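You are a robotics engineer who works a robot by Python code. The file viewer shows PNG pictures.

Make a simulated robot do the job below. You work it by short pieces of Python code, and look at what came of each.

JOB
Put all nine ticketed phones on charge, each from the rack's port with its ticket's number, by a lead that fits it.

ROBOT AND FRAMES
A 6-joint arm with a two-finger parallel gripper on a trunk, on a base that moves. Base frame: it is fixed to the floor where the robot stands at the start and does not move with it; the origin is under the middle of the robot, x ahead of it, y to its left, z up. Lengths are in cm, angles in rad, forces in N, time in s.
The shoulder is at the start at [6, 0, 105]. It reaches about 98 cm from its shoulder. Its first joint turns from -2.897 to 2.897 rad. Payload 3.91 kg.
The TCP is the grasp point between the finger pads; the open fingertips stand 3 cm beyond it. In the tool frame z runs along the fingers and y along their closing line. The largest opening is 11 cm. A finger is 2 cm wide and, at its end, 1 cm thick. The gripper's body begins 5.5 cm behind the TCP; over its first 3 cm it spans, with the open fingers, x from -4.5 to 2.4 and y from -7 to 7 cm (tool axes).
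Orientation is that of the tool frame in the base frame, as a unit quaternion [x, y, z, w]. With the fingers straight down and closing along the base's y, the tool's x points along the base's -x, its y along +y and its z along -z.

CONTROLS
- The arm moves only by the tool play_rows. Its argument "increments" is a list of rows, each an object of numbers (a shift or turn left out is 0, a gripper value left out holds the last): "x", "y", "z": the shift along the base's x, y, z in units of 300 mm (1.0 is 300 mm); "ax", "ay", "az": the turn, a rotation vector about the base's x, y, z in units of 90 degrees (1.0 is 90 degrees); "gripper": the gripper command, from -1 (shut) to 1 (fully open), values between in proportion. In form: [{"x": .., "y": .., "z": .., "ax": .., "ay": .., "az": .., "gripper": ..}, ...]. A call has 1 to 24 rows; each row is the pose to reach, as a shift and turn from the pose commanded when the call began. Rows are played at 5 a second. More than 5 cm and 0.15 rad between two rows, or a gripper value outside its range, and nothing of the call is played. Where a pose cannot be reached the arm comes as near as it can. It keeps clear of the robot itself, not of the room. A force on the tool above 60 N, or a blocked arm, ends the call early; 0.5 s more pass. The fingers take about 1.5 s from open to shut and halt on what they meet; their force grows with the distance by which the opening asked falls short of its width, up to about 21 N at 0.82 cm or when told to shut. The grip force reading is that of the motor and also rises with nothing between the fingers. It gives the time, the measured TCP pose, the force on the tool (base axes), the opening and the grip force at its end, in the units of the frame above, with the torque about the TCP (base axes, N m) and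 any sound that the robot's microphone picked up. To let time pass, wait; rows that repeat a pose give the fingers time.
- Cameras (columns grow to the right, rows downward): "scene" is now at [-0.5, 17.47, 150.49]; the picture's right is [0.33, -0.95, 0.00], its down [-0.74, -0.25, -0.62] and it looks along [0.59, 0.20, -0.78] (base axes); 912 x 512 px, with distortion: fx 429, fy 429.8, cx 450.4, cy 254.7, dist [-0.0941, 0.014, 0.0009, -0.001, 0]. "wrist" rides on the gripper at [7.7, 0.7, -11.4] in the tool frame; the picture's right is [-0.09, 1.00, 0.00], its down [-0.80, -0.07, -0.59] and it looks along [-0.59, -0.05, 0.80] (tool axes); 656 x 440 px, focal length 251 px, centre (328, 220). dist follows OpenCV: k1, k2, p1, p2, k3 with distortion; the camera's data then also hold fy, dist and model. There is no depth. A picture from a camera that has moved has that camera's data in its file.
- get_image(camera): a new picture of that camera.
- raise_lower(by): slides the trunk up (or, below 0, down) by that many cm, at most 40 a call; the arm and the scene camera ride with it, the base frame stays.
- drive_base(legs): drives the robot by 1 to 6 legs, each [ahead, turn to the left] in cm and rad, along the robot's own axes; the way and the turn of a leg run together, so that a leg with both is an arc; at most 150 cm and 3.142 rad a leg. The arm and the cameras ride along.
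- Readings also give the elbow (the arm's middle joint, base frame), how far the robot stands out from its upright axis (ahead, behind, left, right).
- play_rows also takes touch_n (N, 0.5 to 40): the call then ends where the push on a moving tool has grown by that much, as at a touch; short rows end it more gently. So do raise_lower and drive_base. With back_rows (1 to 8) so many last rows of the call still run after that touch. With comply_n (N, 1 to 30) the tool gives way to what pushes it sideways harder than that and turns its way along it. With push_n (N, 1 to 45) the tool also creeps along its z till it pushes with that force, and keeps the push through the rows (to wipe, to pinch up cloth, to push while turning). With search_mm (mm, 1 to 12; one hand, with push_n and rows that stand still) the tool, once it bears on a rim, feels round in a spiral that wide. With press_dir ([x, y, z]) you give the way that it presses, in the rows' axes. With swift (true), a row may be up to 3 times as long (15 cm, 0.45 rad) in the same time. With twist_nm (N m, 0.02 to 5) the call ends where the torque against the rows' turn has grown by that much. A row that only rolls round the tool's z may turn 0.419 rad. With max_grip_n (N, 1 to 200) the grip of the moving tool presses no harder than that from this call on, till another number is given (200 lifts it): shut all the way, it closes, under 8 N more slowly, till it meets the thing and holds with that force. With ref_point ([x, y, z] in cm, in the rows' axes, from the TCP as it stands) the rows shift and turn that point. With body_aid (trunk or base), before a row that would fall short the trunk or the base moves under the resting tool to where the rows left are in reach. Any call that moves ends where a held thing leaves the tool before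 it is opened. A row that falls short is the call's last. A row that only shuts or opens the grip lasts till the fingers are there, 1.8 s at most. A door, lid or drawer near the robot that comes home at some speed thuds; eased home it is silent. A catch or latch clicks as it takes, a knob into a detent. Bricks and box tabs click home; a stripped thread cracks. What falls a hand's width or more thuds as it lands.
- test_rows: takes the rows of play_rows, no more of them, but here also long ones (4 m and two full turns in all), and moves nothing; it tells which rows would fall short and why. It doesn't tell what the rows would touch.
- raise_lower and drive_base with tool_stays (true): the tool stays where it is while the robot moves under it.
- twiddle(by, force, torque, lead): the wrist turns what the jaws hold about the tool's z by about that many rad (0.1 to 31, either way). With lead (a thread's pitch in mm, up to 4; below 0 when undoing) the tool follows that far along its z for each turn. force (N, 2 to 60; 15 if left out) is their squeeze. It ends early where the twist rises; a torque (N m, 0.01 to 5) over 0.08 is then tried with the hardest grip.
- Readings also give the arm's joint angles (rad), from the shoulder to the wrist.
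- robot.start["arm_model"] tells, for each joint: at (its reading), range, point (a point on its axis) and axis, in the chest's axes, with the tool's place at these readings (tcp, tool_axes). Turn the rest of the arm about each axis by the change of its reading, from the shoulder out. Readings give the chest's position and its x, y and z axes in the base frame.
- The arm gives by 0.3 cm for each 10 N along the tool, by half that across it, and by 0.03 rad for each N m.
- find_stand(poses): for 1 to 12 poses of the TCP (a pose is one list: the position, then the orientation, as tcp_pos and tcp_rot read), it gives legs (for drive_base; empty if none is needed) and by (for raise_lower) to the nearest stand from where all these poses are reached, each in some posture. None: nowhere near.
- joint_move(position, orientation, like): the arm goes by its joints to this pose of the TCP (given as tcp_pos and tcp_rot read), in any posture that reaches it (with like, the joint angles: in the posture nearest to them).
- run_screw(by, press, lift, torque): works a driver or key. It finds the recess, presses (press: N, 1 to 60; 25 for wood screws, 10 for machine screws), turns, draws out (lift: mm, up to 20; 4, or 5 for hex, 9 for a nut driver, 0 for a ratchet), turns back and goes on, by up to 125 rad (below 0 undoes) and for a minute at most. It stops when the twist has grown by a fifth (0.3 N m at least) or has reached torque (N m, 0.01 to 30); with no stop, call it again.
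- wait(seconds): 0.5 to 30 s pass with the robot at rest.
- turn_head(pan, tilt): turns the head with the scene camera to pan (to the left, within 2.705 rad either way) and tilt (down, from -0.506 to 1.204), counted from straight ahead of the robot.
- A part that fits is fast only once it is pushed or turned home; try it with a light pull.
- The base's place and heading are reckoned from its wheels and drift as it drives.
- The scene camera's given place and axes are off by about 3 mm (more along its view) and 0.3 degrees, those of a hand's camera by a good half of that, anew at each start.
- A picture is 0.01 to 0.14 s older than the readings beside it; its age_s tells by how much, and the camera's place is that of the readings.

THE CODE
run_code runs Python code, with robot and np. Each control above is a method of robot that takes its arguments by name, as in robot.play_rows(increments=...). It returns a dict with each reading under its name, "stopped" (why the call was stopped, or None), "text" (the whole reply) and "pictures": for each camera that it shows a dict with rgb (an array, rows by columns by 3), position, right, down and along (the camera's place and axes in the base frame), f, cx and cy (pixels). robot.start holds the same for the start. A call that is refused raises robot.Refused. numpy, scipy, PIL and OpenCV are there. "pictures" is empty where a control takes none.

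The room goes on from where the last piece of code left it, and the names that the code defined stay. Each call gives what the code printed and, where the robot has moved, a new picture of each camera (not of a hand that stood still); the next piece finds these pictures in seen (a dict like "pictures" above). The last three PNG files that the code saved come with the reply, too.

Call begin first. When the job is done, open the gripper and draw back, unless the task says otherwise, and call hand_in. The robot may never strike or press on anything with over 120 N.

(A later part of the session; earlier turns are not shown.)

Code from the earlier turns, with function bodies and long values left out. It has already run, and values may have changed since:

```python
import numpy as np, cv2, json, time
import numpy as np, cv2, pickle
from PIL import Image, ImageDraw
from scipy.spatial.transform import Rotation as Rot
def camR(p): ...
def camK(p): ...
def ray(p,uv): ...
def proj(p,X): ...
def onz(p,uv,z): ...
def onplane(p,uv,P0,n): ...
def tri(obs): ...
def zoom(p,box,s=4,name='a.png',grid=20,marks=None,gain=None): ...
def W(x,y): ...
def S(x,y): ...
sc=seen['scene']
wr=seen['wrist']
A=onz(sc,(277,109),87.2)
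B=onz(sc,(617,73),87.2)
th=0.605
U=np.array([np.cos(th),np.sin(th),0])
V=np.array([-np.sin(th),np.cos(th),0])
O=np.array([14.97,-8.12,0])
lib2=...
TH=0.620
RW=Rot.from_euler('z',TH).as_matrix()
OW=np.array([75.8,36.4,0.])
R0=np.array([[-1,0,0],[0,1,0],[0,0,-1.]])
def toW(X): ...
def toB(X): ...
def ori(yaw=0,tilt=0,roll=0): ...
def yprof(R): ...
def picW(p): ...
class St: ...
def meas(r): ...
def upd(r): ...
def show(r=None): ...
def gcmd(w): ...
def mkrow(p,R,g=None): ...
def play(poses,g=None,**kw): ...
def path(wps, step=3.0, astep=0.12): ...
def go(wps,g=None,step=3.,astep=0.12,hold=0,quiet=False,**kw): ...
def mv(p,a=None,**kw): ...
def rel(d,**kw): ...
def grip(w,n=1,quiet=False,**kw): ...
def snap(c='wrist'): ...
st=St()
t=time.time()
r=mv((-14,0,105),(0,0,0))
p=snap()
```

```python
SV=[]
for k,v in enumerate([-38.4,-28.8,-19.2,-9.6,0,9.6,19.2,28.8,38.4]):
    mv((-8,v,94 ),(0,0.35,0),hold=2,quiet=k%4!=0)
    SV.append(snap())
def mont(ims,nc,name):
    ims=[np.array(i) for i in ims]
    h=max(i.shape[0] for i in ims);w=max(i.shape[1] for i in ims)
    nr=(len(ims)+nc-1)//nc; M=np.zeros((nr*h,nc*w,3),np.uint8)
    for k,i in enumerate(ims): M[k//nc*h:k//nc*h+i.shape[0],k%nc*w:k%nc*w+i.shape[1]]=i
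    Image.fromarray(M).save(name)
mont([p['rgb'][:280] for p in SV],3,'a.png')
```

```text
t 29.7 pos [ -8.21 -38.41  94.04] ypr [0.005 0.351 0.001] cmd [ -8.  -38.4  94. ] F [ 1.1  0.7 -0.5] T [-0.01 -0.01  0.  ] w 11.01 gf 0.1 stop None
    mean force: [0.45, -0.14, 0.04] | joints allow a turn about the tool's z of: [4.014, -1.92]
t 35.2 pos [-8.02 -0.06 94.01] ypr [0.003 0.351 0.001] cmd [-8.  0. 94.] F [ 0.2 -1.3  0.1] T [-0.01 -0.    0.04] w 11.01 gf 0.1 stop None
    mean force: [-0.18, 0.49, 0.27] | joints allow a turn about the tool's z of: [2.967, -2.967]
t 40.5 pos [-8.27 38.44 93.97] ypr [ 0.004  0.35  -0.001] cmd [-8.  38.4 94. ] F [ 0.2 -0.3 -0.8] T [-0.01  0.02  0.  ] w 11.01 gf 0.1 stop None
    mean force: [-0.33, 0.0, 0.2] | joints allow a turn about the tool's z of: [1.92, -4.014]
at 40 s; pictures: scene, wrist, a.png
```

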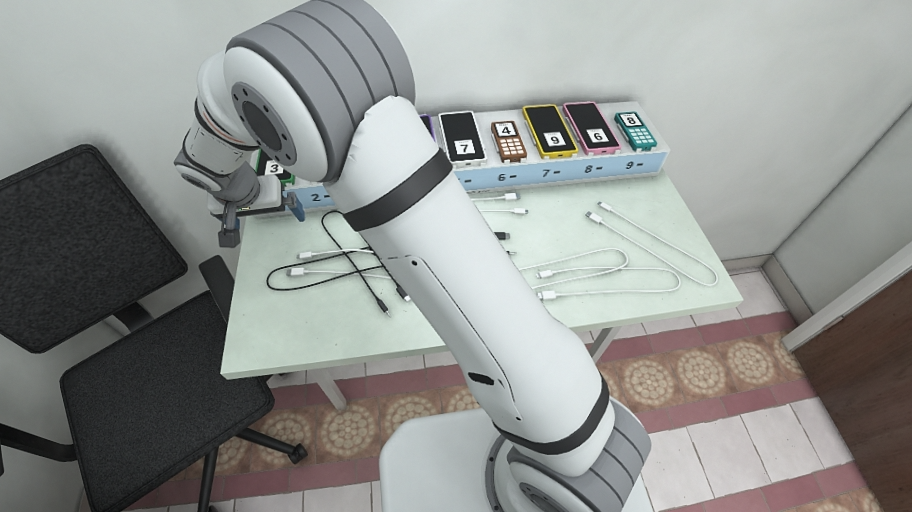

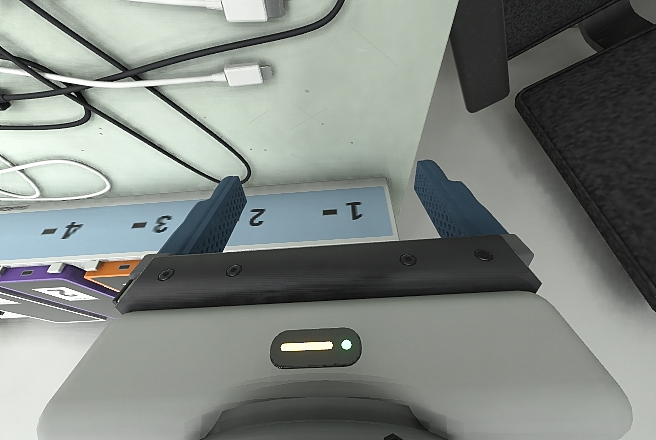

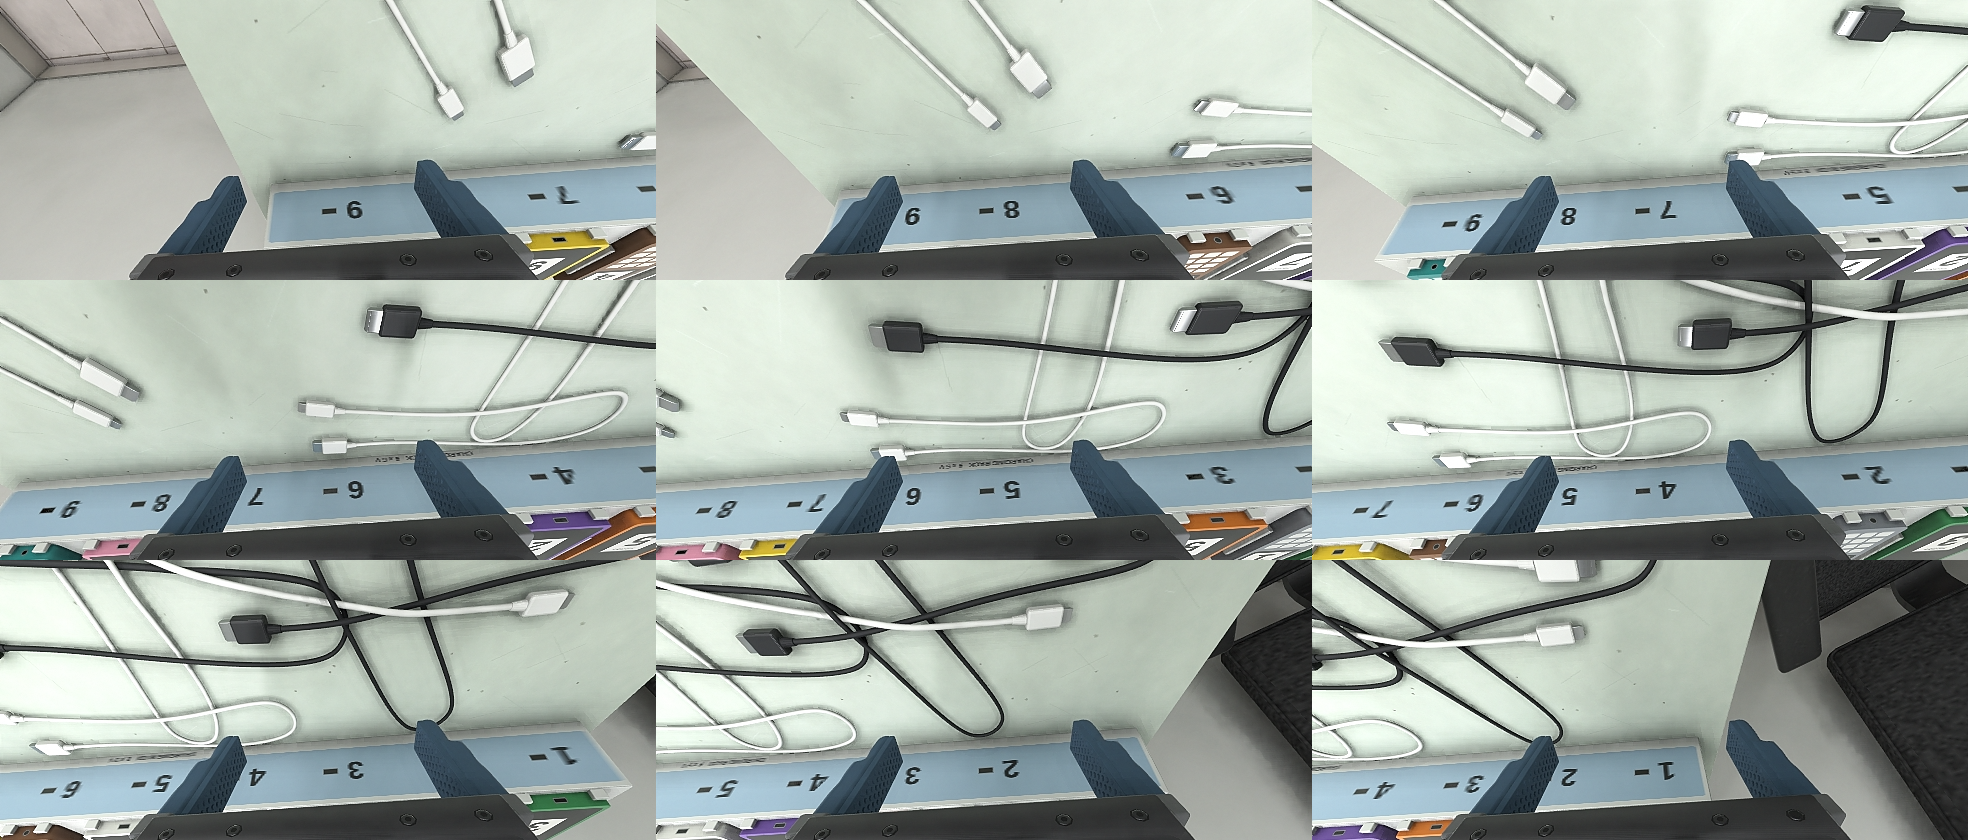

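```python
from scipy import ndimage as ndi
def blob(p,uv,r=12,dbg=False):
    g=p['rgb'].astype(float).mean(2)
    x,y=int(round(uv[0])),int(round(uv[1]))
    if x-r<0 or y-r<0 or x+r>=g.shape[1]: return None
    c=g[y-r:y+r+1,x-r:x+r+1]
    bg=np.median(c); lo=np.percentile(c,2)
    m=c<(bg+lo)/2
    L,n=ndi.label(m)
    if n==0: return None
    cs=ndi.center_of_mass(m,L,range(1,n+1)); k=int(np.argmin([np.hypot(a-r,b-r) for a,b in cs]))
    mm=L==k+1
    if mm[0].any() or mm[-1].any() or mm[:,0].any() or mm[:,-1].any(): return None
    md=ndi.binary_dilation(mm,iterations=1)
    lo=np.median(c[mm])
    w=np.clip((bg-c)/(bg-lo),0,1)*md
    cy,cx=ndi.center_of_mass(w)
    return np.array([x-r+cx,y-r+cy]),w.sum()
PV={k:38.4-9.6*(k-1) for k in range(1,10)}
obs={k:[] for k in PV}
for i,p in enumerate(SV):
    k0=9-i
    for k in (k0,k0-2,k0+2):
        if k not in PV: continue
        guess={0:(330,211),-2:(536,196),2:(140,224)}[k-k0]
        b=blob(p,guess,13)
        print(i,k,b, proj(p,[0,PV[k],87.2]))
        if b: obs[k].append((p,b[0]))
for k in obs:
    if len(obs[k])>1: print(k,*tri(obs[k]))
```

```text
0 9 (array([328.678, 210.742]), np.float64(69.090625)) [332.406 202.428]
0 7 (array([536.524, 196.176]), np.float64(81.80626780626781)) [538.258 187.324]
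1 8 (array([329.893, 210.388]), np.float64(67.95301027900146)) [334.899 201.503]
1 6 (array([538.611, 195.945]), np.float64(83.56395348837208)) [540.967 186.762]
2 7 (array([330.073, 210.493]), np.float64(68.75999999999999)) [334.414 201.513]
2 5 (array([539.217, 196.124]), np.float64(82.07222222222222)) [541.626 186.946]
2 9 (array([137.338, 223.658]), np.float64(64.09645909645909)) [142.758 214.986]
3 6 (array([329.956, 210.611]), np.float64(68.64664310954063)) [333.906 199.959]
3 4 (array([538.224, 196.418]), np.float64(81.00298507462686)) [540.414 185.237]
3 8 (array([137.831, 223.781]), np.float64(64.11948051948052)) [142.542 213.601]
4 5 (array([330.458, 210.598]), np.float64(68.0909090909091)) [333.452 200.655]
4 3 (array([538.569, 196.243]), np.float64(80.24163027656476)) [539.392 185.894]
4 7 (array([138.261, 223.862]), np.float64(64.09462915601023)) [142.933 214.311]
5 4 (array([330.529, 210.613]), np.float64(67.61702127659575)) [332.713 199.254]
5 2 (array([538.288, 196.386]), np.float64(82.21518987341773)) [539.142 184.227]
5 6 (array([138.823, 223.701]), np.float64(64.3527918781726)) [142.023 213.136]
6 3 (array([330.2  , 211.023]), np.float64(67.84615384615385)) [334.65 200.06]
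6 1 (array([537.792, 196.789]), np.float64(81.70909090909089)) [541.185 185.146]
6 5 (array([138.525, 224.157]), np.float64(63.71355498721228)) [143.602 213.857]
7 2 (array([329.394, 209.91 ]), np.float64(68.20382165605096)) [333.283 198.563]
7 4 (array([138.297, 223.181]), np.float64(63.54734111543449)) [142.151 212.339]
8 1 (array([329.416, 211.753]), np.float64(67.91782945736435)) [332.453 201.676]
8 3 (array([138.807, 224.802]), np.float64(63.76422764227642)) [140.607 215.254]
1 [ 0.567 38.043 88.024] [array([-0. , -0.6]), array([0. , 0.6])]
2 [ 0.3   28.367 88.328] [array([-0. , -0.3]), array([0. , 0.3])]
3 [ 0.472 18.871 88.058] [array([-1.5,  0.3]), array([ 1.7, -0.7]), array([-1.3,  0.4])]
4 [ 0.472  9.273 88.156] [array([0.4, 0.3]), array([-0.5, -0.2]), array([ 0.4, -0.1])]
5 [ 0.341 -0.393 88.089] [array([0.4, 1. ]), array([-0.5, -0.1]), array([ 0.3, -0.8])]
6 [ 0.454 -9.986 88.051] [array([-0.5,  1.3]), array([ 0.6, -0.5]), array([-0.6, -0.8])]
7 [  0.294 -19.617  88.041] [array([-0.4,  0.5]), array([0.5, 0.2]), array([-0.5, -0.7])]
8 [  0.475 -29.34   87.971] [array([0.1, 0.8]), array([-0.1, -0.8])]
9 [  0.231 -38.805  88.02 ] [array([0. , 0.3]), array([-0. , -0.3])]
at 40 s; pictures: none, as the robot has not moved
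```

```python
CAL=[]
mv((-10,20,100),(0,0.2,0),quiet=True)
poses=[((-8,0,100),(0,0,0)),((-3.5,0,91),(0,0,0)),((-3.5,-9.6,90),(0,0.3,0)),((-6,-2,96),(0,0.6,0)),((-14,2,98),(0,0.6,0)),((-9,0,99),(0.6,0.1,0)),((-10,0,99),(1.2,0.0,0)),((-12,0,99),(1.6,0.3,0)),((-10,0,99),(0.8,0.5,0)),((-9,0,99),(-0.6,0.1,0)),((-10,0,99),(-1.2,0,0)),((-12,0,99),(-1.6,0.3,0)),((-10,0,99),(-0.8,0.5,0)),((-7,0,98),(0,0.2,0.4)),((-7,0,98),(0,0.2,-0.4))]
for p,a in poses:
    mv(p,a,hold=2)
    CAL.append(snap())
mv((-10,0,100),(0,0,0))
mont([p['rgb'][:260] for p in CAL],3,'a.png')
```

```text
t 44.2 pos [ -8.07  -0.04 100.15] ypr [ 0.004  0.008 -0.001] cmd [ -8.   0. 100.] F [-1.7  0.5 -0.3] T [-0.02  0.02  0.01] w 11.01 gf 0.1 stop None
    mean force: [0.33, -0.32, -0.12] | joints allow a turn about the tool's z of: [2.967, -2.967]
t 45.6 pos [-3.46 -0.15 91.02] ypr [ 0.004  0.002 -0.001] cmd [-3.5  0.  91. ] F [ 0.2 -0.1 -0.3] T [-0.02 -0.01 -0.03] w 11.01 gf 0.0 stop None
    mean force: [0.21, 0.19, -0.18] | joints allow a turn about the tool's z of: [2.967, -2.967]
t 47.0 pos [-3.55 -9.85 89.91] ypr [-0.001  0.307  0.003] cmd [-3.5 -9.6 90. ] F [-0.  -0.2 -0.5] T [0.05 0.03 0.  ] w 11.01 gf 0.0 stop None
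    mean force: [0.4, -0.05, -0.38] | joints allow a turn about the tool's z of: [3.316, -2.618]
t 48.0 pos [-5.69 -3.44 95.  ] ypr [-0.001  0.548 -0.003] cmd [-6. -2. 96.] F [0.6 0.3 0.2] T [-0.    0.01 -0.02] w 11.01 gf 0.0 stop None
    out of reach, approached as far as the arm can: row 4 (row 4: the arm can't take that pose from this posture; short by 1.7 cm and 0.052 rad) | joints allow a turn about the tool's z of: [4.363, -2.443]
t 49.3 pos [-11.01  -0.88  96.34] ypr [-0.001  0.548  0.006] cmd [-14.   2.  98.] F [ 0.5  0.2 -0.5] T [-0.03 -0.02  0.02] w 11.01 gf 0.1 stop None
    out of reach, approached as far as the arm can: row 3 (row 3: the arm can't take that pose from this posture; short by 0.7 cm and 0.0 rad) | joints allow a turn about the tool's z of: [4.189, -5.061]
t 51.7 pos [-5.98 -2.93 97.23] ypr [0.603 0.047 0.004] cmd [-9.  0. 99.] F [0.4 0.6 1. ] T [ 0.   -0.01 -0.05] w 11.01 gf 0.1 stop None
    mean force: [0.16, 0.24, 0.05] | joints allow a turn about the tool's z of: [3.665, -2.269]
t 53.6 pos [-7.05 -2.88 97.14] ypr [ 1.201 -0.057  0.001] cmd [-10.   0.  99.] F [0.4 0.6 0.3] T [-0.05 -0.    0.01] w 11.01 gf 0.1 stop None
    mean force: [-0.23, -0.43, -0.18] | joints allow a turn about the tool's z of: [4.189, -1.745]
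t 55.2 pos [-9.08 -2.91 97.23] ypr [1.599 0.25  0.001] cmd [-12.   0.  99.] F [-0.2  0.1 -0.2] T [-0.01  0.01 -0.01] w 11.01 gf 0.1 stop None
    mean force: [-0.15, -0.1, 0.01] | joints allow a turn about the tool's z of: [4.887, -1.047]
t 57.5 pos [-7.11 -2.97 97.31] ypr [0.797 0.447 0.004] cmd [-10.   0.  99.] F [ 0.  -0.1  0.4] T [0.   0.   0.02] w 11.01 gf 0.0 stop None
    mean force: [0.29, 0.33, 0.34] | joints allow a turn about the tool's z of: [4.538, -1.396]
t 61.5 pos [-6.12 -3.09 97.3 ] ypr [-0.602  0.048  0.002] cmd [-9.  0. 99.] F [0.5 0.3 0.6] T [ 0.03 -0.01  0.  ] w 11.01 gf 0.1 stop None
    mean force: [-0.09, 0.29, -0.16] | joints allow a turn about the tool's z of: [2.269, -3.491]
t 63.1 pos [-7.09 -2.85 97.19] ypr [-1.204 -0.05   0.006] cmd [-10.   0.  99.] F [-0.6  0.3 -1.2] T [-0.01 -0.01 -0.02] w 11.01 gf 0.1 stop None
    mean force: [-0.56, 0.31, -0.17] | joints allow a turn about the tool's z of: [1.92, -4.014]
t 64.8 pos [-9.01 -3.07 97.16] ypr [-1.601  0.249  0.006] cmd [-12.   0.  99.] F [-0.7  0.5 -0.4] T [-0.01 -0.02  0.01] w 11.01 gf 0.0 stop None
    mean force: [-0.31, -0.4, 0.2] | joints allow a turn about the tool's z of: [1.047, -4.887]
t 67.2 pos [-7.03 -2.84 97.25] ypr [-0.799  0.451  0.002] cmd [-10.   0.  99.] F [-0.2 -0.7  0.1] T [0. 0. 0.] w 11.01 gf 0.1 stop None
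    mean force: [0.08, 0.05, -0.01] | joints allow a turn about the tool's z of: [1.396, -4.538]
t 70.2 pos [-4.23 -3.01 96.32] ypr [0.014 0.15  0.4  ] cmd [-7.  0. 98.] F [ 0.7 -0.2  0.8] T [ 0.01 -0.01  0.04] w 11.01 gf 0.0 stop None
    mean force: [0.06, 0.12, -0.08] | joints allow a turn about the tool's z of: [3.665, -2.269]
t 72.2 pos [-3.97 -2.99 96.17] ypr [-0.023  0.15  -0.388] cmd [-7.  0. 98.] F [-0.4  0.5  0.4] T [ 0.02  0.02 -0.03] w 11.01 gf 0.1 stop None
    mean force: [0.27, -0.2, 0.26] | joints allow a turn about the tool's z of: [2.269, -3.491]
t 73.7 pos [-7.   -2.85 98.33] ypr [ 0.    -0.053  0.004] cmd [-10.   0. 100.] F [ 0.1 -0.8 -0.2] T [ 0.02 -0.    0.02] w 11.01 gf 0.1 stop None
    joints allow a turn about the tool's z of: [2.967, -2.967]
at 74 s; pictures: scene, wrist, a.png
```

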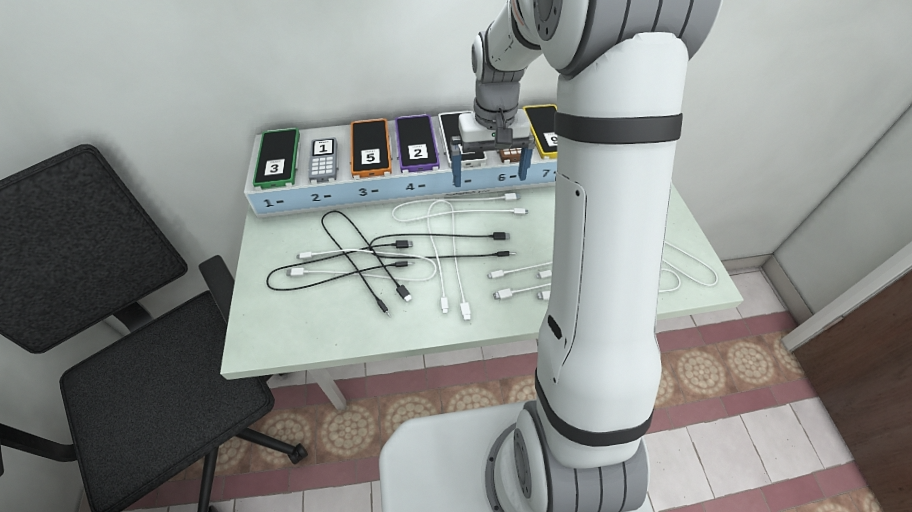

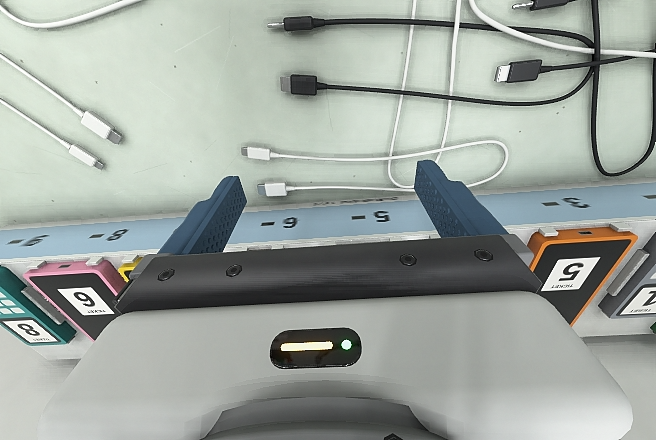

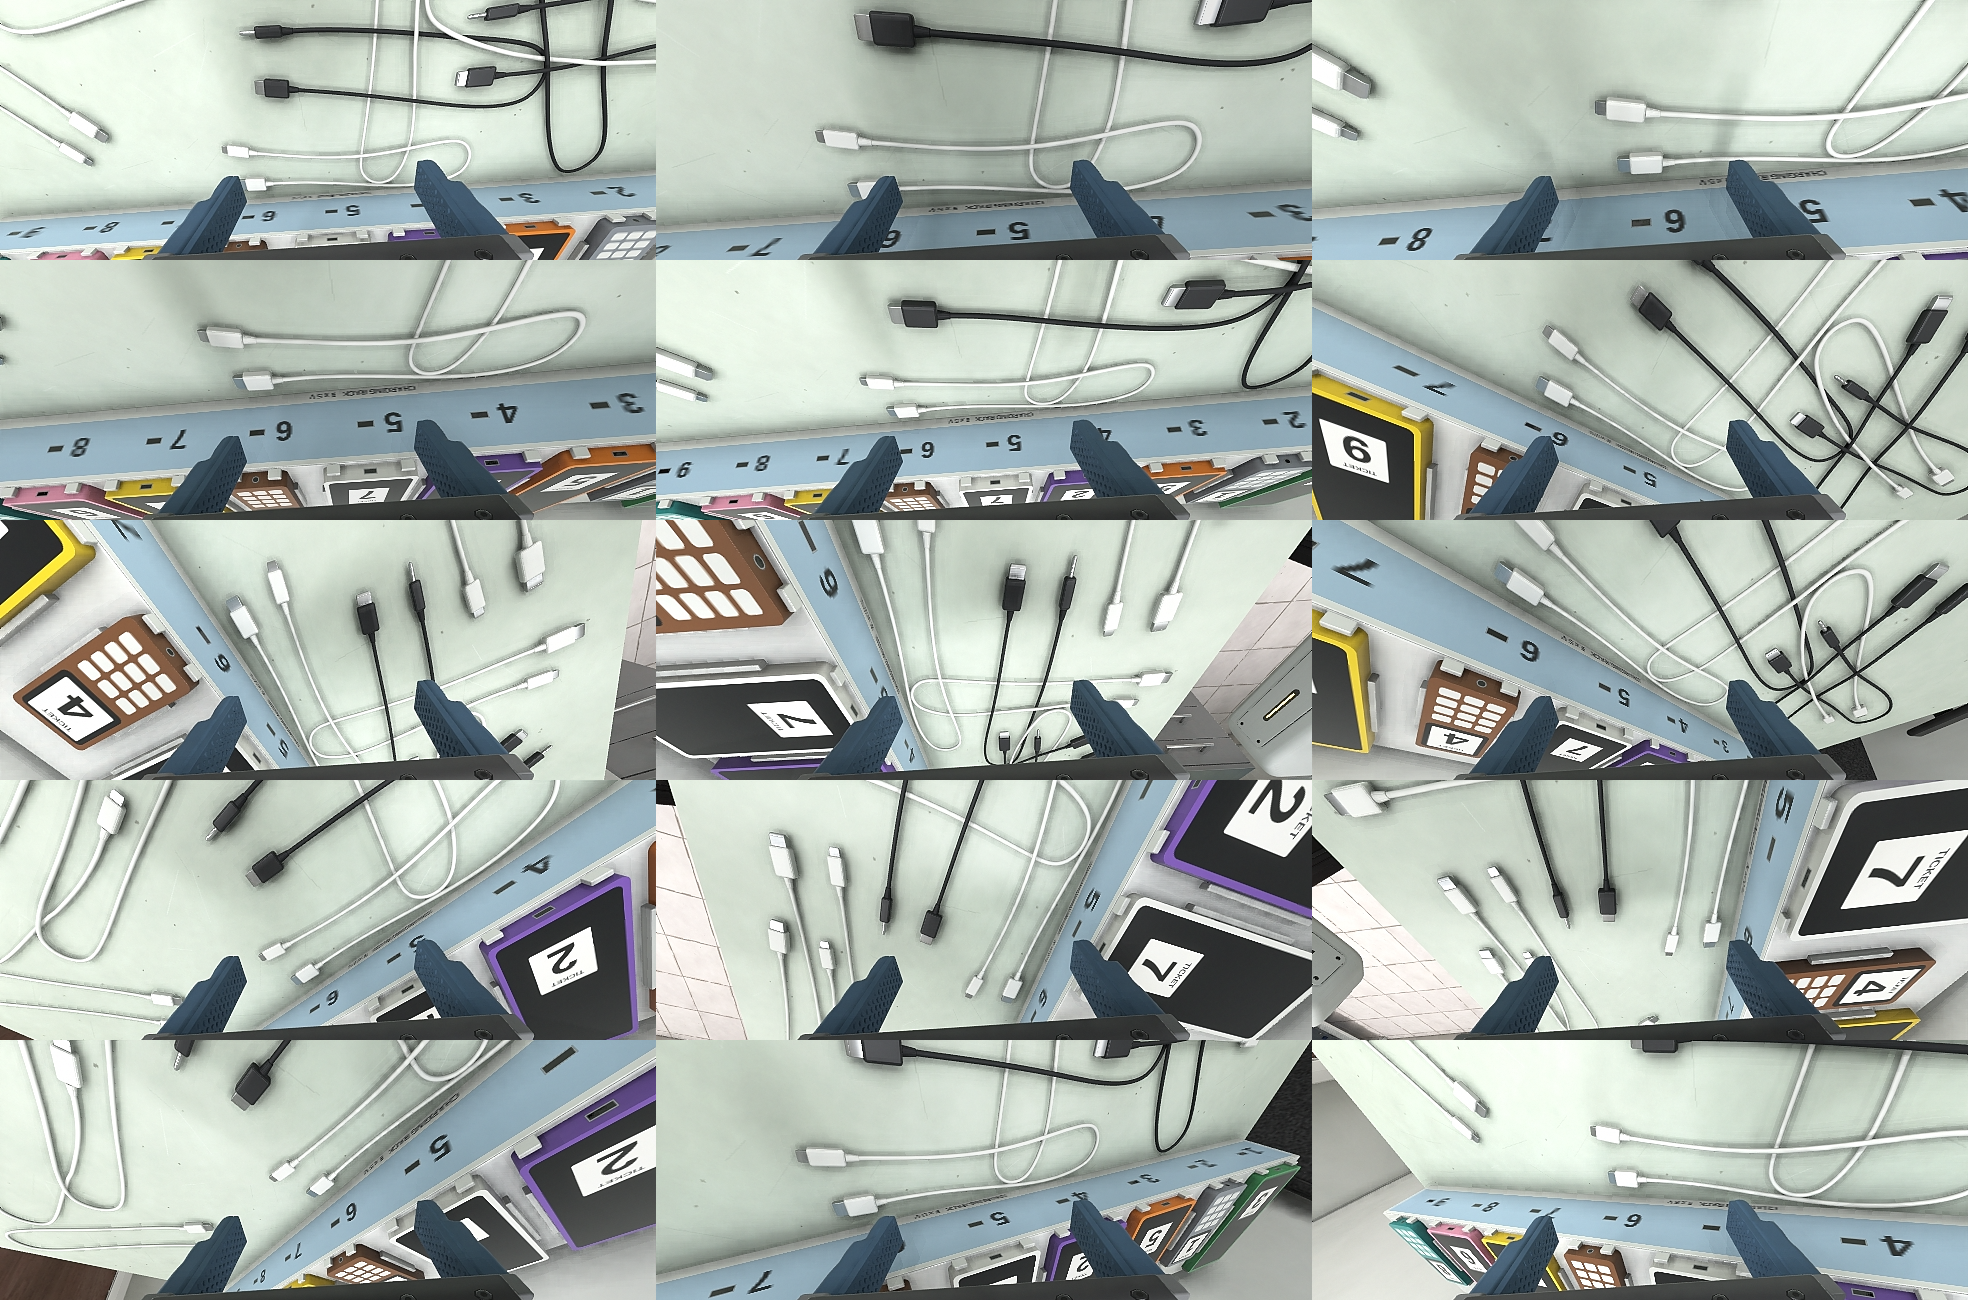

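```python
lib3=r'''
class Halt(Exception): pass
def resync():
    st.p=st.mp.copy(); st.R=st.mR.copy()
    y=yprof(st.R)[0]; st.yaw=y+2*np.pi*np.round((st.yaw-y)/(2*np.pi)); st.abs=False
def play(poses,g=None,**kw):
    rows=[mkrow(p,R,g) for p,R in poses]
    r=upd(robot.play_rows(increments=rows,**kw))
    short='out of reach' in r['text'] or 'short by' in r['text']
    if short or r['stopped'] or any(k in kw for k in('push_n','comply_n','search_mm')):
        resync()
        if short: show(r); raise Halt('row fell short')
        if r['stopped'] and not any(k in kw for k in('touch_n','push_n','twist_nm')): show(r); raise Halt('stopped')
    else:
        st.p=np.array(poses[-1][0],float); st.R=poses[-1][1].copy()
        if np.linalg.norm(st.p-st.mp)>1.0: show(r); raise Halt('tracking error')
    return r
def jm(p=None,a=None,quiet=True):
    p=st.p.copy() if p is None else np.array(p,float)
    R=st.R if a is None else ori(*a)
    r=upd(robot.joint_move(position=[float(x) for x in toB(p)],orientation=[float(x) for x in Rot.from_matrix(RW@R).as_quat()],like=st.r['joint angles']))
    if r['stopped']: resync(); show(r); raise Halt('jm stopped')
    st.p=p; st.R=R.copy(); st.abs=True
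    y=yprof(R)[0]; st.yaw=y+2*np.pi*np.round((st.yaw-y)/(2*np.pi))
    if not quiet: show(r)
    return r
def show(r=None):
    r=r or st.r
    p,R=meas(r)
    F=np.array(r.get('mean force',r['force']))@RW
    print('t',r['time'],'pos',p.round(2),'ypr',yprof(R).round(3),'cmd',st.p.round(2),'F',F.round(1),'T',(np.array(r['torque'])@RW).round(2),'w',r['grip_width'],'gf',r['gripper_force'],'j7',r['joint angles'][6],'stop',r['stopped'])
    ex=[l for l in r['text'].split('\n') if not any(l.startswith(k) for k in('time','tcp_','force:','torque','grip_w','gripper_f','joint a','elbow','trunk t','robot x','stands out','chest','head pan','mean force','joints allow'))]
    if ex: print('   ',' | '.join(ex))
def mont(ims,nc,name):
    ims=[np.array(i) for i in ims]
    h=max(i.shape[0] for i in ims);w=max(i.shape[1] for i in ims)
    nr=(len(ims)+nc-1)//nc; M=np.zeros((nr*h,nc*w,3),np.uint8)
    for k,i in enumerate(ims): M[k//nc*h:k//nc*h+i.shape[0],k%nc*w:k%nc*w+i.shape[1]]=i
    Image.fromarray(M).save(name)
'''
open('lib3.py','w').write(lib3); exec(lib3)
resync()
mv((-10,0,102),(0,0,0))
for i in range(3):
    jm((-10,0,102),(0,0,0),quiet=False)
    mv((-8,0,94),(0,0.35,0),hold=2)
    p=snap(); print(blob(p,(330,211)),blob(p,(538,196)),blob(p,(138,224)))
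    mv((-10,0,102),(0,0,0),quiet=True); resync()
print(st.r.keys())
```

```text
t 74.6 pos [-10.    -0.1  101.94] ypr [ 0.    -0.005 -0.003] cmd [-10.   0. 102.] F [ 0.1 -0.7 -0.8] T [0.01 0.01 0.  ] w 11.01 gf 0.2 j7 0.026 stop None
t 75.1 pos [ -9.97  -0.09 101.92] ypr [ 0.    -0.005 -0.003] cmd [-10.   0. 102.] F [-1.  -0.2 -0.6] T [-0.01  0.02  0.02] w 11.01 gf 0.0 j7 0.026 stop None
t 76.4 pos [-7.98  0.11 93.97] ypr [-0.001  0.349  0.002] cmd [-8.  0. 94.] F [ 0.5  0.1 -0.3] T [-0.01 -0.02  0.  ] w 11.01 gf 0.0 j7 0.059 stop None
(array([328.557, 210.417]), np.float64(68.32773109243698)) (array([537.203, 195.165]), np.float64(79.57033248081842)) (array([136.71 , 224.467]), np.float64(63.476190476190474))
t 77.8 pos [ -9.98  -0.1  101.99] ypr [0.    0.001 0.002] cmd [-10.   0. 102.] F [ 0.4 -0.2 -0.7] T [ 0.01 -0.03  0.03] w 11.01 gf 0.0 j7 0.019 stop None
t 79.0 pos [-8.21 -0.01 93.97] ypr [-0.004  0.346  0.002] cmd [-8.  0. 94.] F [ 0.5  0.1 -0.7] T [0.04 0.01 0.  ] w 11.01 gf 0.0 j7 0.052 stop None
(array([329.193, 211.635]), np.float64(67.48823529411766)) (array([536.906, 196.096]), np.float64(78.43131868131869)) (array([138.4  , 225.921]), np.float64(62.543367346938766))
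t 80.3 pos [-10.06  -0.04 101.98] ypr [-0.002  0.001  0.002] cmd [-10.   0. 102.] F [-0.1  0.2 -0.3] T [0.01 0.   0.  ] w 11.01 gf 0.1 j7 0.024 stop None
t 81.4 pos [-8.06  0.   94.03] ypr [-0.001  0.347  0.001] cmd [-8.  0. 94.] F [ 1.1  0.1 -0.2] T [-0.01  0.01  0.  ] w 11.01 gf 0.2 j7 0.051 stop None
(array([328.688, 211.107]), np.float64(68.52552552552552)) (array([536.988, 195.73 ]), np.float64(79.36427566807313)) (array([136.726, 225.288]), np.float64(63.09768637532133))
dict_keys(['stopped', 'text', 'time', 'tcp_pos', 'tcp_rot', 'force', 'torque', 'grip_width', 'gripper_force', 'joint angles', 'elbow', "joints allow a turn about the tool's z of", 'trunk travel left (down, up)', 'robot x, y, heading', 'stands out', 'chest position', 'chest axes', 'head pan, tilt', 'pictures'])
at 82 s; pictures: scene, wrist
```

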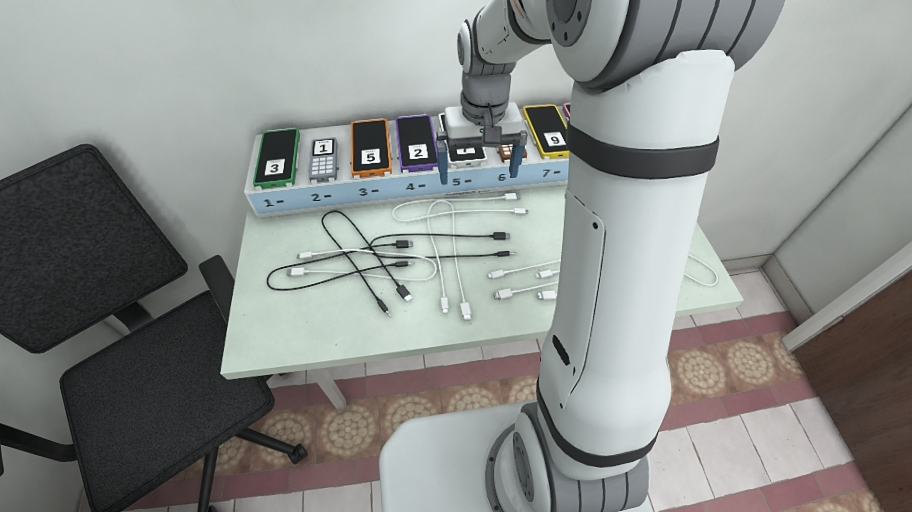

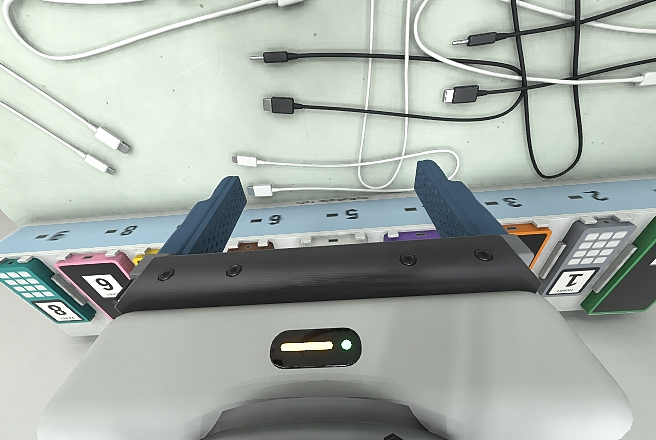

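```python
jm((-10,0,102),(0,0,0))
CAL=[]
poses=[((-5,0,100),(0,0,0)),((-3.5,0,91),(0,0,0)),((-3.5,-9.6,90),(0,0.25,0)),((-7,-19,98),(0,0.45,0)),((-7,0,99),(0.6,0.1,0)),((-8,0,99),(1.2,0.0,0)),((-10,0,99),(1.6,0.2,0)),((-8,0,99),(0.8,0.35,0)),((-7,0,99),(-0.6,0.1,0)),((-8,0,99),(-1.2,0,0)),((-10,0,99),(-1.6,0.2,0)),((-8,0,99),(-0.8,0.35,0)),((-7,0,99),(0,0.2,0.4)),((-7,0,99),(0,0.2,-0.4)),((-8,0,108),(0,0.1,0))]
errs=[]
for p,a in poses:
    mv(p,a,hold=2,quiet=True); errs.append(np.r_[st.mp-st.p,Rot.from_matrix(st.mR@st.R.T).as_rotvec()*10])
    CAL.append(snap())
SV=[]
for k in range(1,10):
    mv((-4,PV[k]-0.4,97),(0,0.25,0),hold=2,quiet=True); errs.append(np.r_[st.mp-st.p,Rot.from_matrix(st.mR@st.R.T).as_rotvec()*10])
    SV.append(snap())
errs=np.array(errs); print(errs.mean(0),errs.std(0))
mont([zoom(p,(230,120,430,260),3,None,grid=0).rotate(180) for p in SV],3,'a.png')
```

```text
[ 0.037  0.034 -0.006  0.01  -0.003 -0.003] [0.072 0.103 0.093 0.021 0.022 0.018]
at 125 s; pictures: scene, wrist, a.png
```

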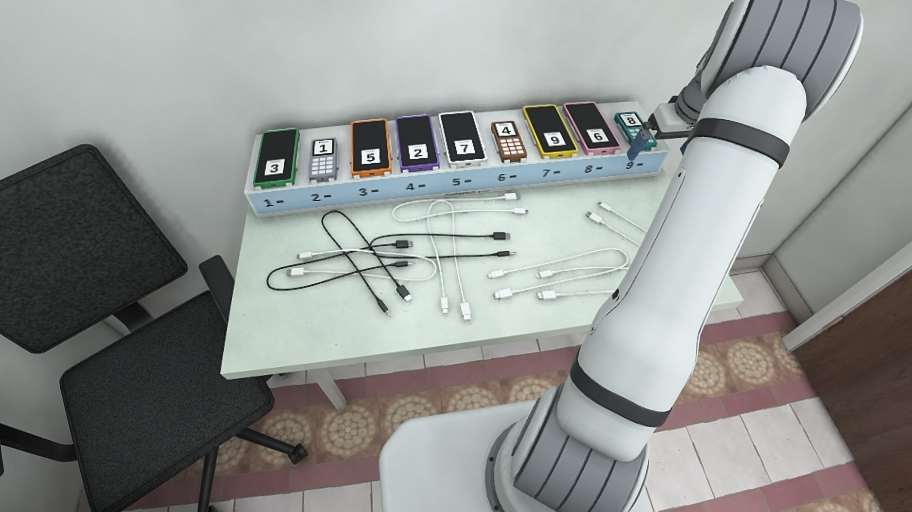

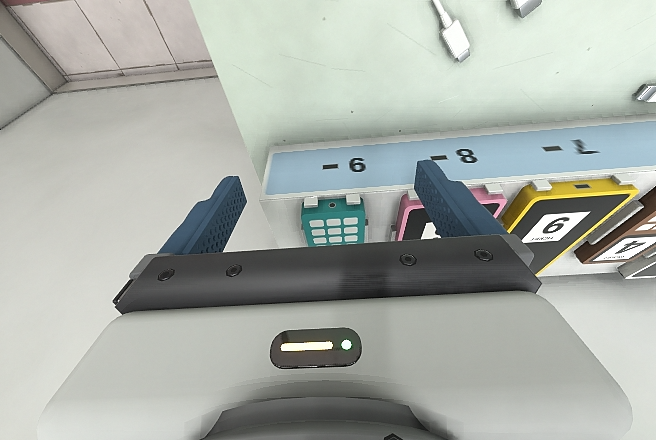

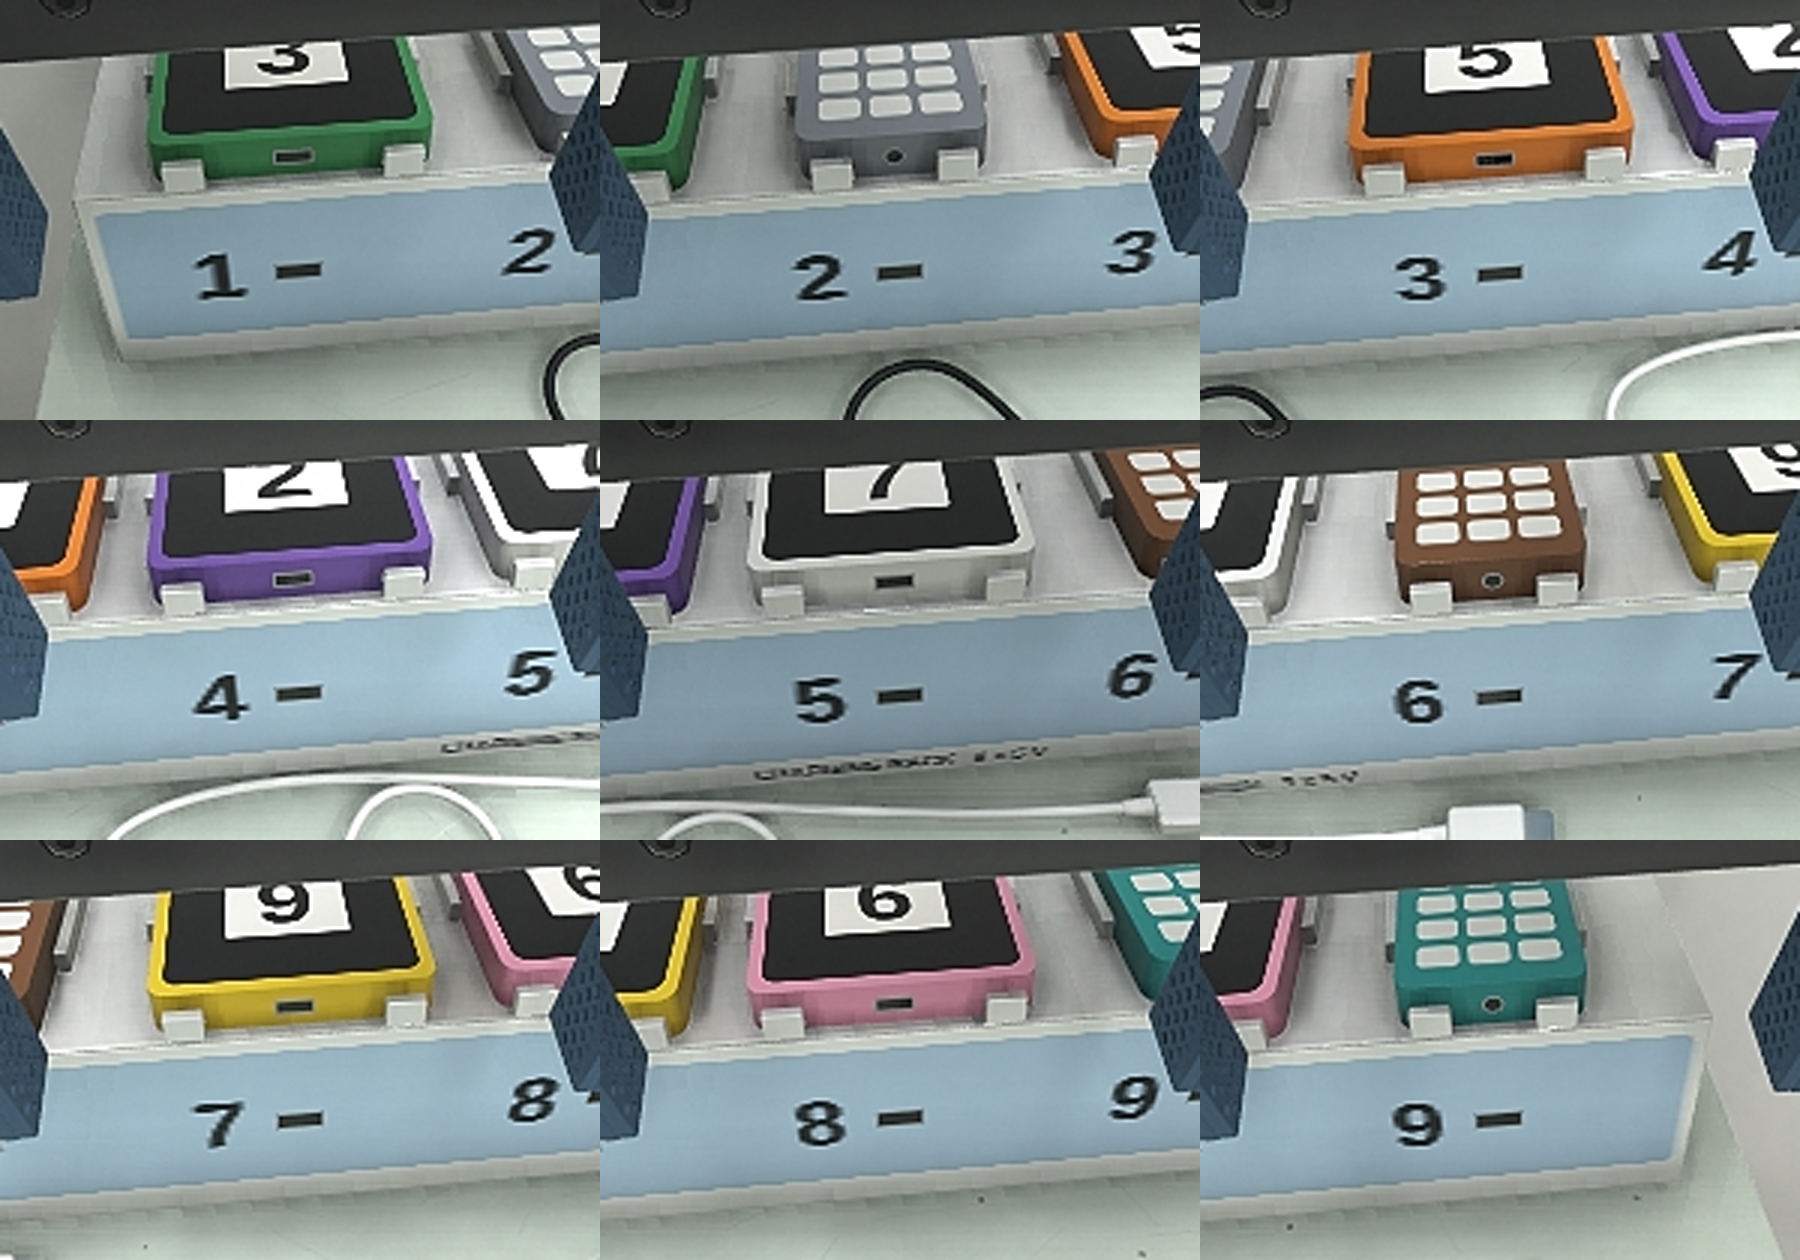

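```python
# nominal hand-eye from given data
def he_of(p): return p['mR'].T@(p['position']-p['mp']), p['mR'].T@camR(p)
hes=[he_of(p) for p in CAL+SV]
HE_t=np.mean([h[0] for h in hes],0); HE_R=Rot.from_matrix([h[1] for h in hes]).mean().as_matrix()
print(HE_t,np.std([h[0] for h in hes],0),HE_R)
HE0=(HE_t.copy(),HE_R.copy())
def withcam(p,t=None,R=None,dp=None):
    t=HE_t if t is None else t; R=HE_R if R is None else R
    cp,cR=p['cp'],p['cR']
    if dp is not None: cp=cp+dp[:3]; cR=Rot.from_rotvec(dp[3:]).as_matrix()@cR
    q=dict(p); q['position']=cp+cR@t; M=cR@R
    q['right'],q['down'],q['along']=M[:,0],M[:,1],M[:,2]
    return q
OB=[]; ims=[]
for i,p in enumerate(CAL+SV):
    q=withcam(p); mk=[]
    for k in range(1,10):
        for kind,X in (('P',[0.35,38.1-9.6*(k-1),88.07]),('S',[1.1,38.1-9.6*(k-1),92.7])):
            if (np.array(X)-q['position'])@q['along']<3: continue
            uv=proj(q,X)
            if not(10<uv[0]<645 and 10<uv[1]<234): continue
            b=blob(p,uv,9 if kind=='S' else 14)
            if b and np.linalg.norm(b[0]-uv)<6 and b[1]<250: OB.append((i,kind,k,b[0],b[1],b[0]-uv)); mk.append(b[0])
    ims.append(zoom(p,(0,0,656,250),1,None,0,mk))
for o in OB: print(o[0],o[1],o[2],o[3].round(1),round(o[4]),o[5].round(1),end=' | ')
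mont(ims[:15],3,'a.png')
```

```text
[  7.691   0.682 -11.417] [0.105 0.09  0.084] [[-0.088 -0.801 -0.592]
 [ 0.996 -0.07  -0.053]
 [ 0.001 -0.594  0.804]]
0 P 2 [617.3 165.3] 44 [-0.4 -0.8] | 0 P 3 [517.4 173.2] 41 [-0.5 -0.6] | 0 P 4 [421.  180.8] 3 [-1.  -0.3] | 0 S 4 [437.8 212.1] 1 [ 1.6 -0.4] | 0 P 5 [328.7 188.2] 35 [-1.2 -0.1] | 0 S 5 [329.1 214.8] 25 [-1.7 -5.1] | 0 P 6 [241.2 193.5] 5 [ 0.  -1.6] | 0 S 6 [230.1 228.1] 2 [0.3 1.1] | 0 P 7 [153.8 202.1] 30 [-1.9  0.5] | 0 S 7 [130.8 229.5] 18 [-2.2 -4.3] | 0 P 8 [ 71.  208.7] 31 [-2.4  0.7] | 1 P 5 [325.5 230.3] 90 [-3.2 -0.4] | 2 P 5 [468.8 220.4] 7 [3.5 4.7] | 2 P 6 [325.4 223.5] 115 [-2.6 -1.7] | 3 P 4 [629.7 136. ] 78 [-3.1  1.1] | 3 P 5 [523.3 144.5] 72 [-2.6  0.7] | 3 S 5 [539.9 183.9] 42 [-1.9 -4.6] | 3 P 6 [421.  152.7] 64 [-2.5  0.4] | 3 S 6 [430.6 196.9] 6 [-1.6  0.4] | 3 P 7 [322.8 160.6] 60 [-2.4  0.1] | 3 S 7 [324.4 199.3] 30 [-3.1 -4.9] | 3 P 8 [228.5 168.1] 56 [-2.5 -0.2] | 3 S 8 [226.2 209.1] 5 [-1.1 -2.4] | 3 P 9 [137.6 175.3] 57 [-2.8 -0.5] | 4 P 4 [364.7 221.4] 30 [-1.3 -0.2] | 4 P 5 [288.5 188.5] 43 [-1.6 -0.1] | 4 S 5 [281.8 218.7] 30 [ 0.2 -5. ] | 4 P 6 [191.  146.4] 63 [-1.9  0. ] | 4 S 6 [168.6 175.9] 14 [ 0.4 -4.8] | 5 P 5 [249.3 174.6] 40 [-1.2 -1.3] | 5 S 5 [230.2 207.1] 3 [0.7 2.6] | 5 P 6 [173.7  72.9] 79 [-1.8 -2.3] | 6 P 4 [242.2 204. ] 3 [2.5 1.1] | 6 P 5 [201.2 118.6] 59 [-2.3 -2.5] | 7 P 3 [385.8 222.9] 17 [-1.8 -0.3] | 7 P 4 [336.4 196. ] 30 [-1.7 -0.2] | 7 S 4 [335.5 227.5] 12 [-0.2 -4.3] | 7 P 5 [265.2 157.1] 51 [-1.9 -0.5] | 7 S 5 [257.8 192.7] 36 [ 0.3 -5.3] | 7 P 6 [154.4  96.6] 108 [-2.4 -0.9] | 8 P 4 [462.7 127.1] 71 [-0.9  0.9] | 8 P 5 [369.8 186.1] 42 [-0.5  1. ] | 8 S 5 [378.5 215.8] 31 [-3.1 -3.6] | 8 P 6 [301.9 229.3] 27 [-0.5  1.1] | 9 P 4 [472.5  51.6] 84 [ 1.2 -1.7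] | 9 P 5 [411.4 167.6] 35 [ 0.6 -0.8] | 9 S 5 [433.5 196.5] 4 [-0.5  1.4] | 10 P 5 [452.  104.4] 57 [ 0.1 -0.8] | 10 P 6 [430.5 196.6] 5 [0.3 4.1] | 10 S 6 [451.7 220.2] 4 [-0.1 -3.3] | 11 P 4 [490.5  70.7] 118 [-1.3  0.8] | 11 P 5 [387.9 150.8] 52 [-1.   0.1] | 11 P 6 [326.  199.2] 27 [-0.9 -0.1] | 11 S 6 [329.6 231. ] 4 [-3.4 -2.9] | 11 P 7 [284.6 231.5] 15 [-0.8 -0.3] | 12 P 1 [538.9 121.9] 19 [-2.7  0.3] | 12 S 1 [566.6 138.3] 6 [-3.6 -3.2] | 12 P 2 [489.5 135.5] 23 [-2.3  0.1] | 12 P 3 [432.  151.4] 29 [-1.9 -0. ] | 12 S 3 [455.9 173.4] 11 [-2.9 -4.1] | 12 P 4 [364.  170.3] 37 [-1.7 -0.2] | 12 S 4 [383.9 196.2] 13 [-2.9 -4.4] | 12 P 5 [282.3 192.9] 47 [-1.8 -0.2] | 12 S 5 [296.2 223.8] 32 [-3.2 -4.9] | 12 P 6 [179.2 221.3] 26 [-5.7  0.7] | 13 P 5 [374.4 184. ] 49 [-1.7 -0.8] | 13 S 5 [362.8 217. ] 31 [-1.1 -5.8] | 13 P 6 [292.7 174.3] 35 [-1.7 -0.9] | 13 S 6 [275.9 202.5] 6 [-1.2 -4.9] | 13 P 7 [228.6 166.7] 24 [-1.6 -0.9] | 13 S 7 [208.3 190.8] 8 [-2.  -4.9] | 13 P 8 [176.7 160.6] 18 [-1.7 -1. ] | 13 S 8 [155.5 181.7] 10 [-1.7 -4.6] | 13 P 9 [133.9 155.5] 14 [-1.7 -1. ] | 13 S 9 [112.  177.7] 8 [-1.9 -0.9] | 14 P 1 [627.4 139.5] 26 [-1.8  1.3] | 14 P 2 [549.3 145.5] 26 [-1.7  0.8] | 14 P 3 [473.8 151.3] 24 [-1.3  0.4] | 14 S 3 [488.  171.1] 9 [-2.2 -3.5] | 14 P 4 [399.9 156.9] 23 [-1.6 -0.1] | 14 S 4 [407.4 177. ] 8 [-1.9 -3.9] | 14 P 5 [328.6 162.3] 21 [-1.5 -0.5] | 14 S 5 [329.3 182.6] 13 [-1.8 -4.4] | 14 P 6 [259.  167.6] 19 [-1.9 -1. ] | 14 S 6 [253.1 188.4] 4 [-2.4 -4.4] | 14 P 7 [191.1 172.9] 20 [-2.5 -1.2] | 14 P 8 [125.4 177.9] 19 [-2.9 -1.6] | 14 P 9 [ 61.3 182.8] 19 [-3.5 -1.9] | 14 S 9 [ 44.7 213.3] 3 [2.3 4.1] | 15 P 1 [330.  169.1] 61 [-1.3  1.6] | 15 S 1 [332.3 207.2] 27 [-1.3 -4.2] | 15 S 2 [221. 219.] 8 [ 2.1 -0.6] | 15 P 3 [128.8 185.1] 56 [-0.7  1.1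] | 15 S 3 [108.2 223.1] 26 [-1.4 -4.4] | 15 P 4 [ 34.5 192.5] 53 [-0.4  0.8] | 16 S 1 [454.8 202.9] 1 [0.6 0.2] | 16 P 2 [329.6 168.7] 59 [-1.7  1.1] | 16 S 2 [331.2 207.3] 16 [-2.4 -4. ] | 16 S 3 [221.  219.2] 7 [ 2.1 -0.5] | 16 P 4 [127.6 184.9] 56 [-1.9  0.9] | 16 S 4 [107.  223.1] 24 [-2.6 -4.4] | 16 P 5 [ 33.  192.5] 54 [-2.   0.8] | 17 P 1 [549.3 150.6] 74 [-2.6  1. ] | 17 S 1 [581.5 199.2] 5 [0.3 5.7] | 17 S 2 [455.2 202.3] 4 [ 1.  -0.3] | 17 P 3 [329.5 168.2] 58 [-1.7  0.6] | 17 S 3 [331.3 206.1] 30 [-2.3 -5.2] | 17 S 4 [220.8 219.3] 7 [ 2.  -0.3] | 17 P 5 [128.5 184.3] 57 [-0.9  0.3] | 17 S 5 [107.6 222.3] 37 [-2.  -5.2] | 17 P 6 [ 34.2 191.9] 52 [-0.7  0.2] | 18 P 2 [549.7 150.6] 75 [-2.3  0.9] | 18 S 2 [579.2 188.8] 18 [-1.9 -4.8] | 18 S 3 [455.1 202.1] 2 [ 0.9 -0.5] | 18 P 4 [329.9 168.3] 60 [-1.4  0.7] | 18 S 4 [332.2 206.3] 28 [-1.4 -5.1] | 18 S 5 [221. 218.] 2 [ 2.1 -1.6] | 18 P 6 [128.5 184.6] 57 [-1.   0.6] | 18 S 6 [107.8 223. ] 9 [-1.8 -4.5] | 18 P 7 [ 34.3 192.2] 52 [-0.6  0.5] | 19 P 3 [550.4 149.8] 75 [-1.6  0.1] | 19 S 4 [455.2 202.3] 4 [ 1.  -0.4] | 19 P 5 [329.5 167.4] 59 [-1.7 -0.2] | 19 S 6 [220.9 219.4] 7 [ 2.  -0.3] | 19 P 7 [127.5 183.7] 57 [-2.  -0.3] | 19 P 8 [ 32.7 191.3] 54 [-2.2 -0.4] | 20 P 4 [551.1 149.4] 75 [-0.9 -0.2] | 20 S 5 [456.2 203.6] 2 [1.9 0.9] | 20 P 6 [329.7 167.1] 59 [-1.6 -0.5] | 20 S 6 [331.9 205.9] 13 [-1.7 -5.4] | 20 S 7 [220.9 218.6] 7 [ 2.1 -1.1] | 20 P 8 [127.  183.5] 57 [-2.5 -0.5] | 20 P 9 [ 31.9 191.1] 53 [-3.  -0.6] | 21 P 5 [550.5 148. ] 74 [-1.5 -1.6] | 21 S 6 [455.9 203.2] 3 [1.7 0.5] | 21 P 7 [329.4 166.1] 58 [-1.9 -1.5] | 21 S 8 [221.  219.1] 8 [ 2.1 -0.5] | 21 P 9 [127.2 182.4] 57 [-2.3 -1.6] | 22 P 6 [551.4 148.5] 75 [-0.6 -1.1] | 22 S 7 [455.1 202. ] 3 [ 0.9 -0.7] | 22 P 8 [329.4 166.7] 59 [-1.9 -0.8]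 | 22 S 9 [220.8 219.6] 7 [ 2.  -0.1] | 23 P 7 [551.7 148.2] 75 [-0.3 -1.5] | 23 S 8 [458.3 206.7] 2 [4.1 4. ] | 23 P 9 [329.9 166.2] 60 [-1.4 -1.4] |
at 125 s; pictures: a.png
```

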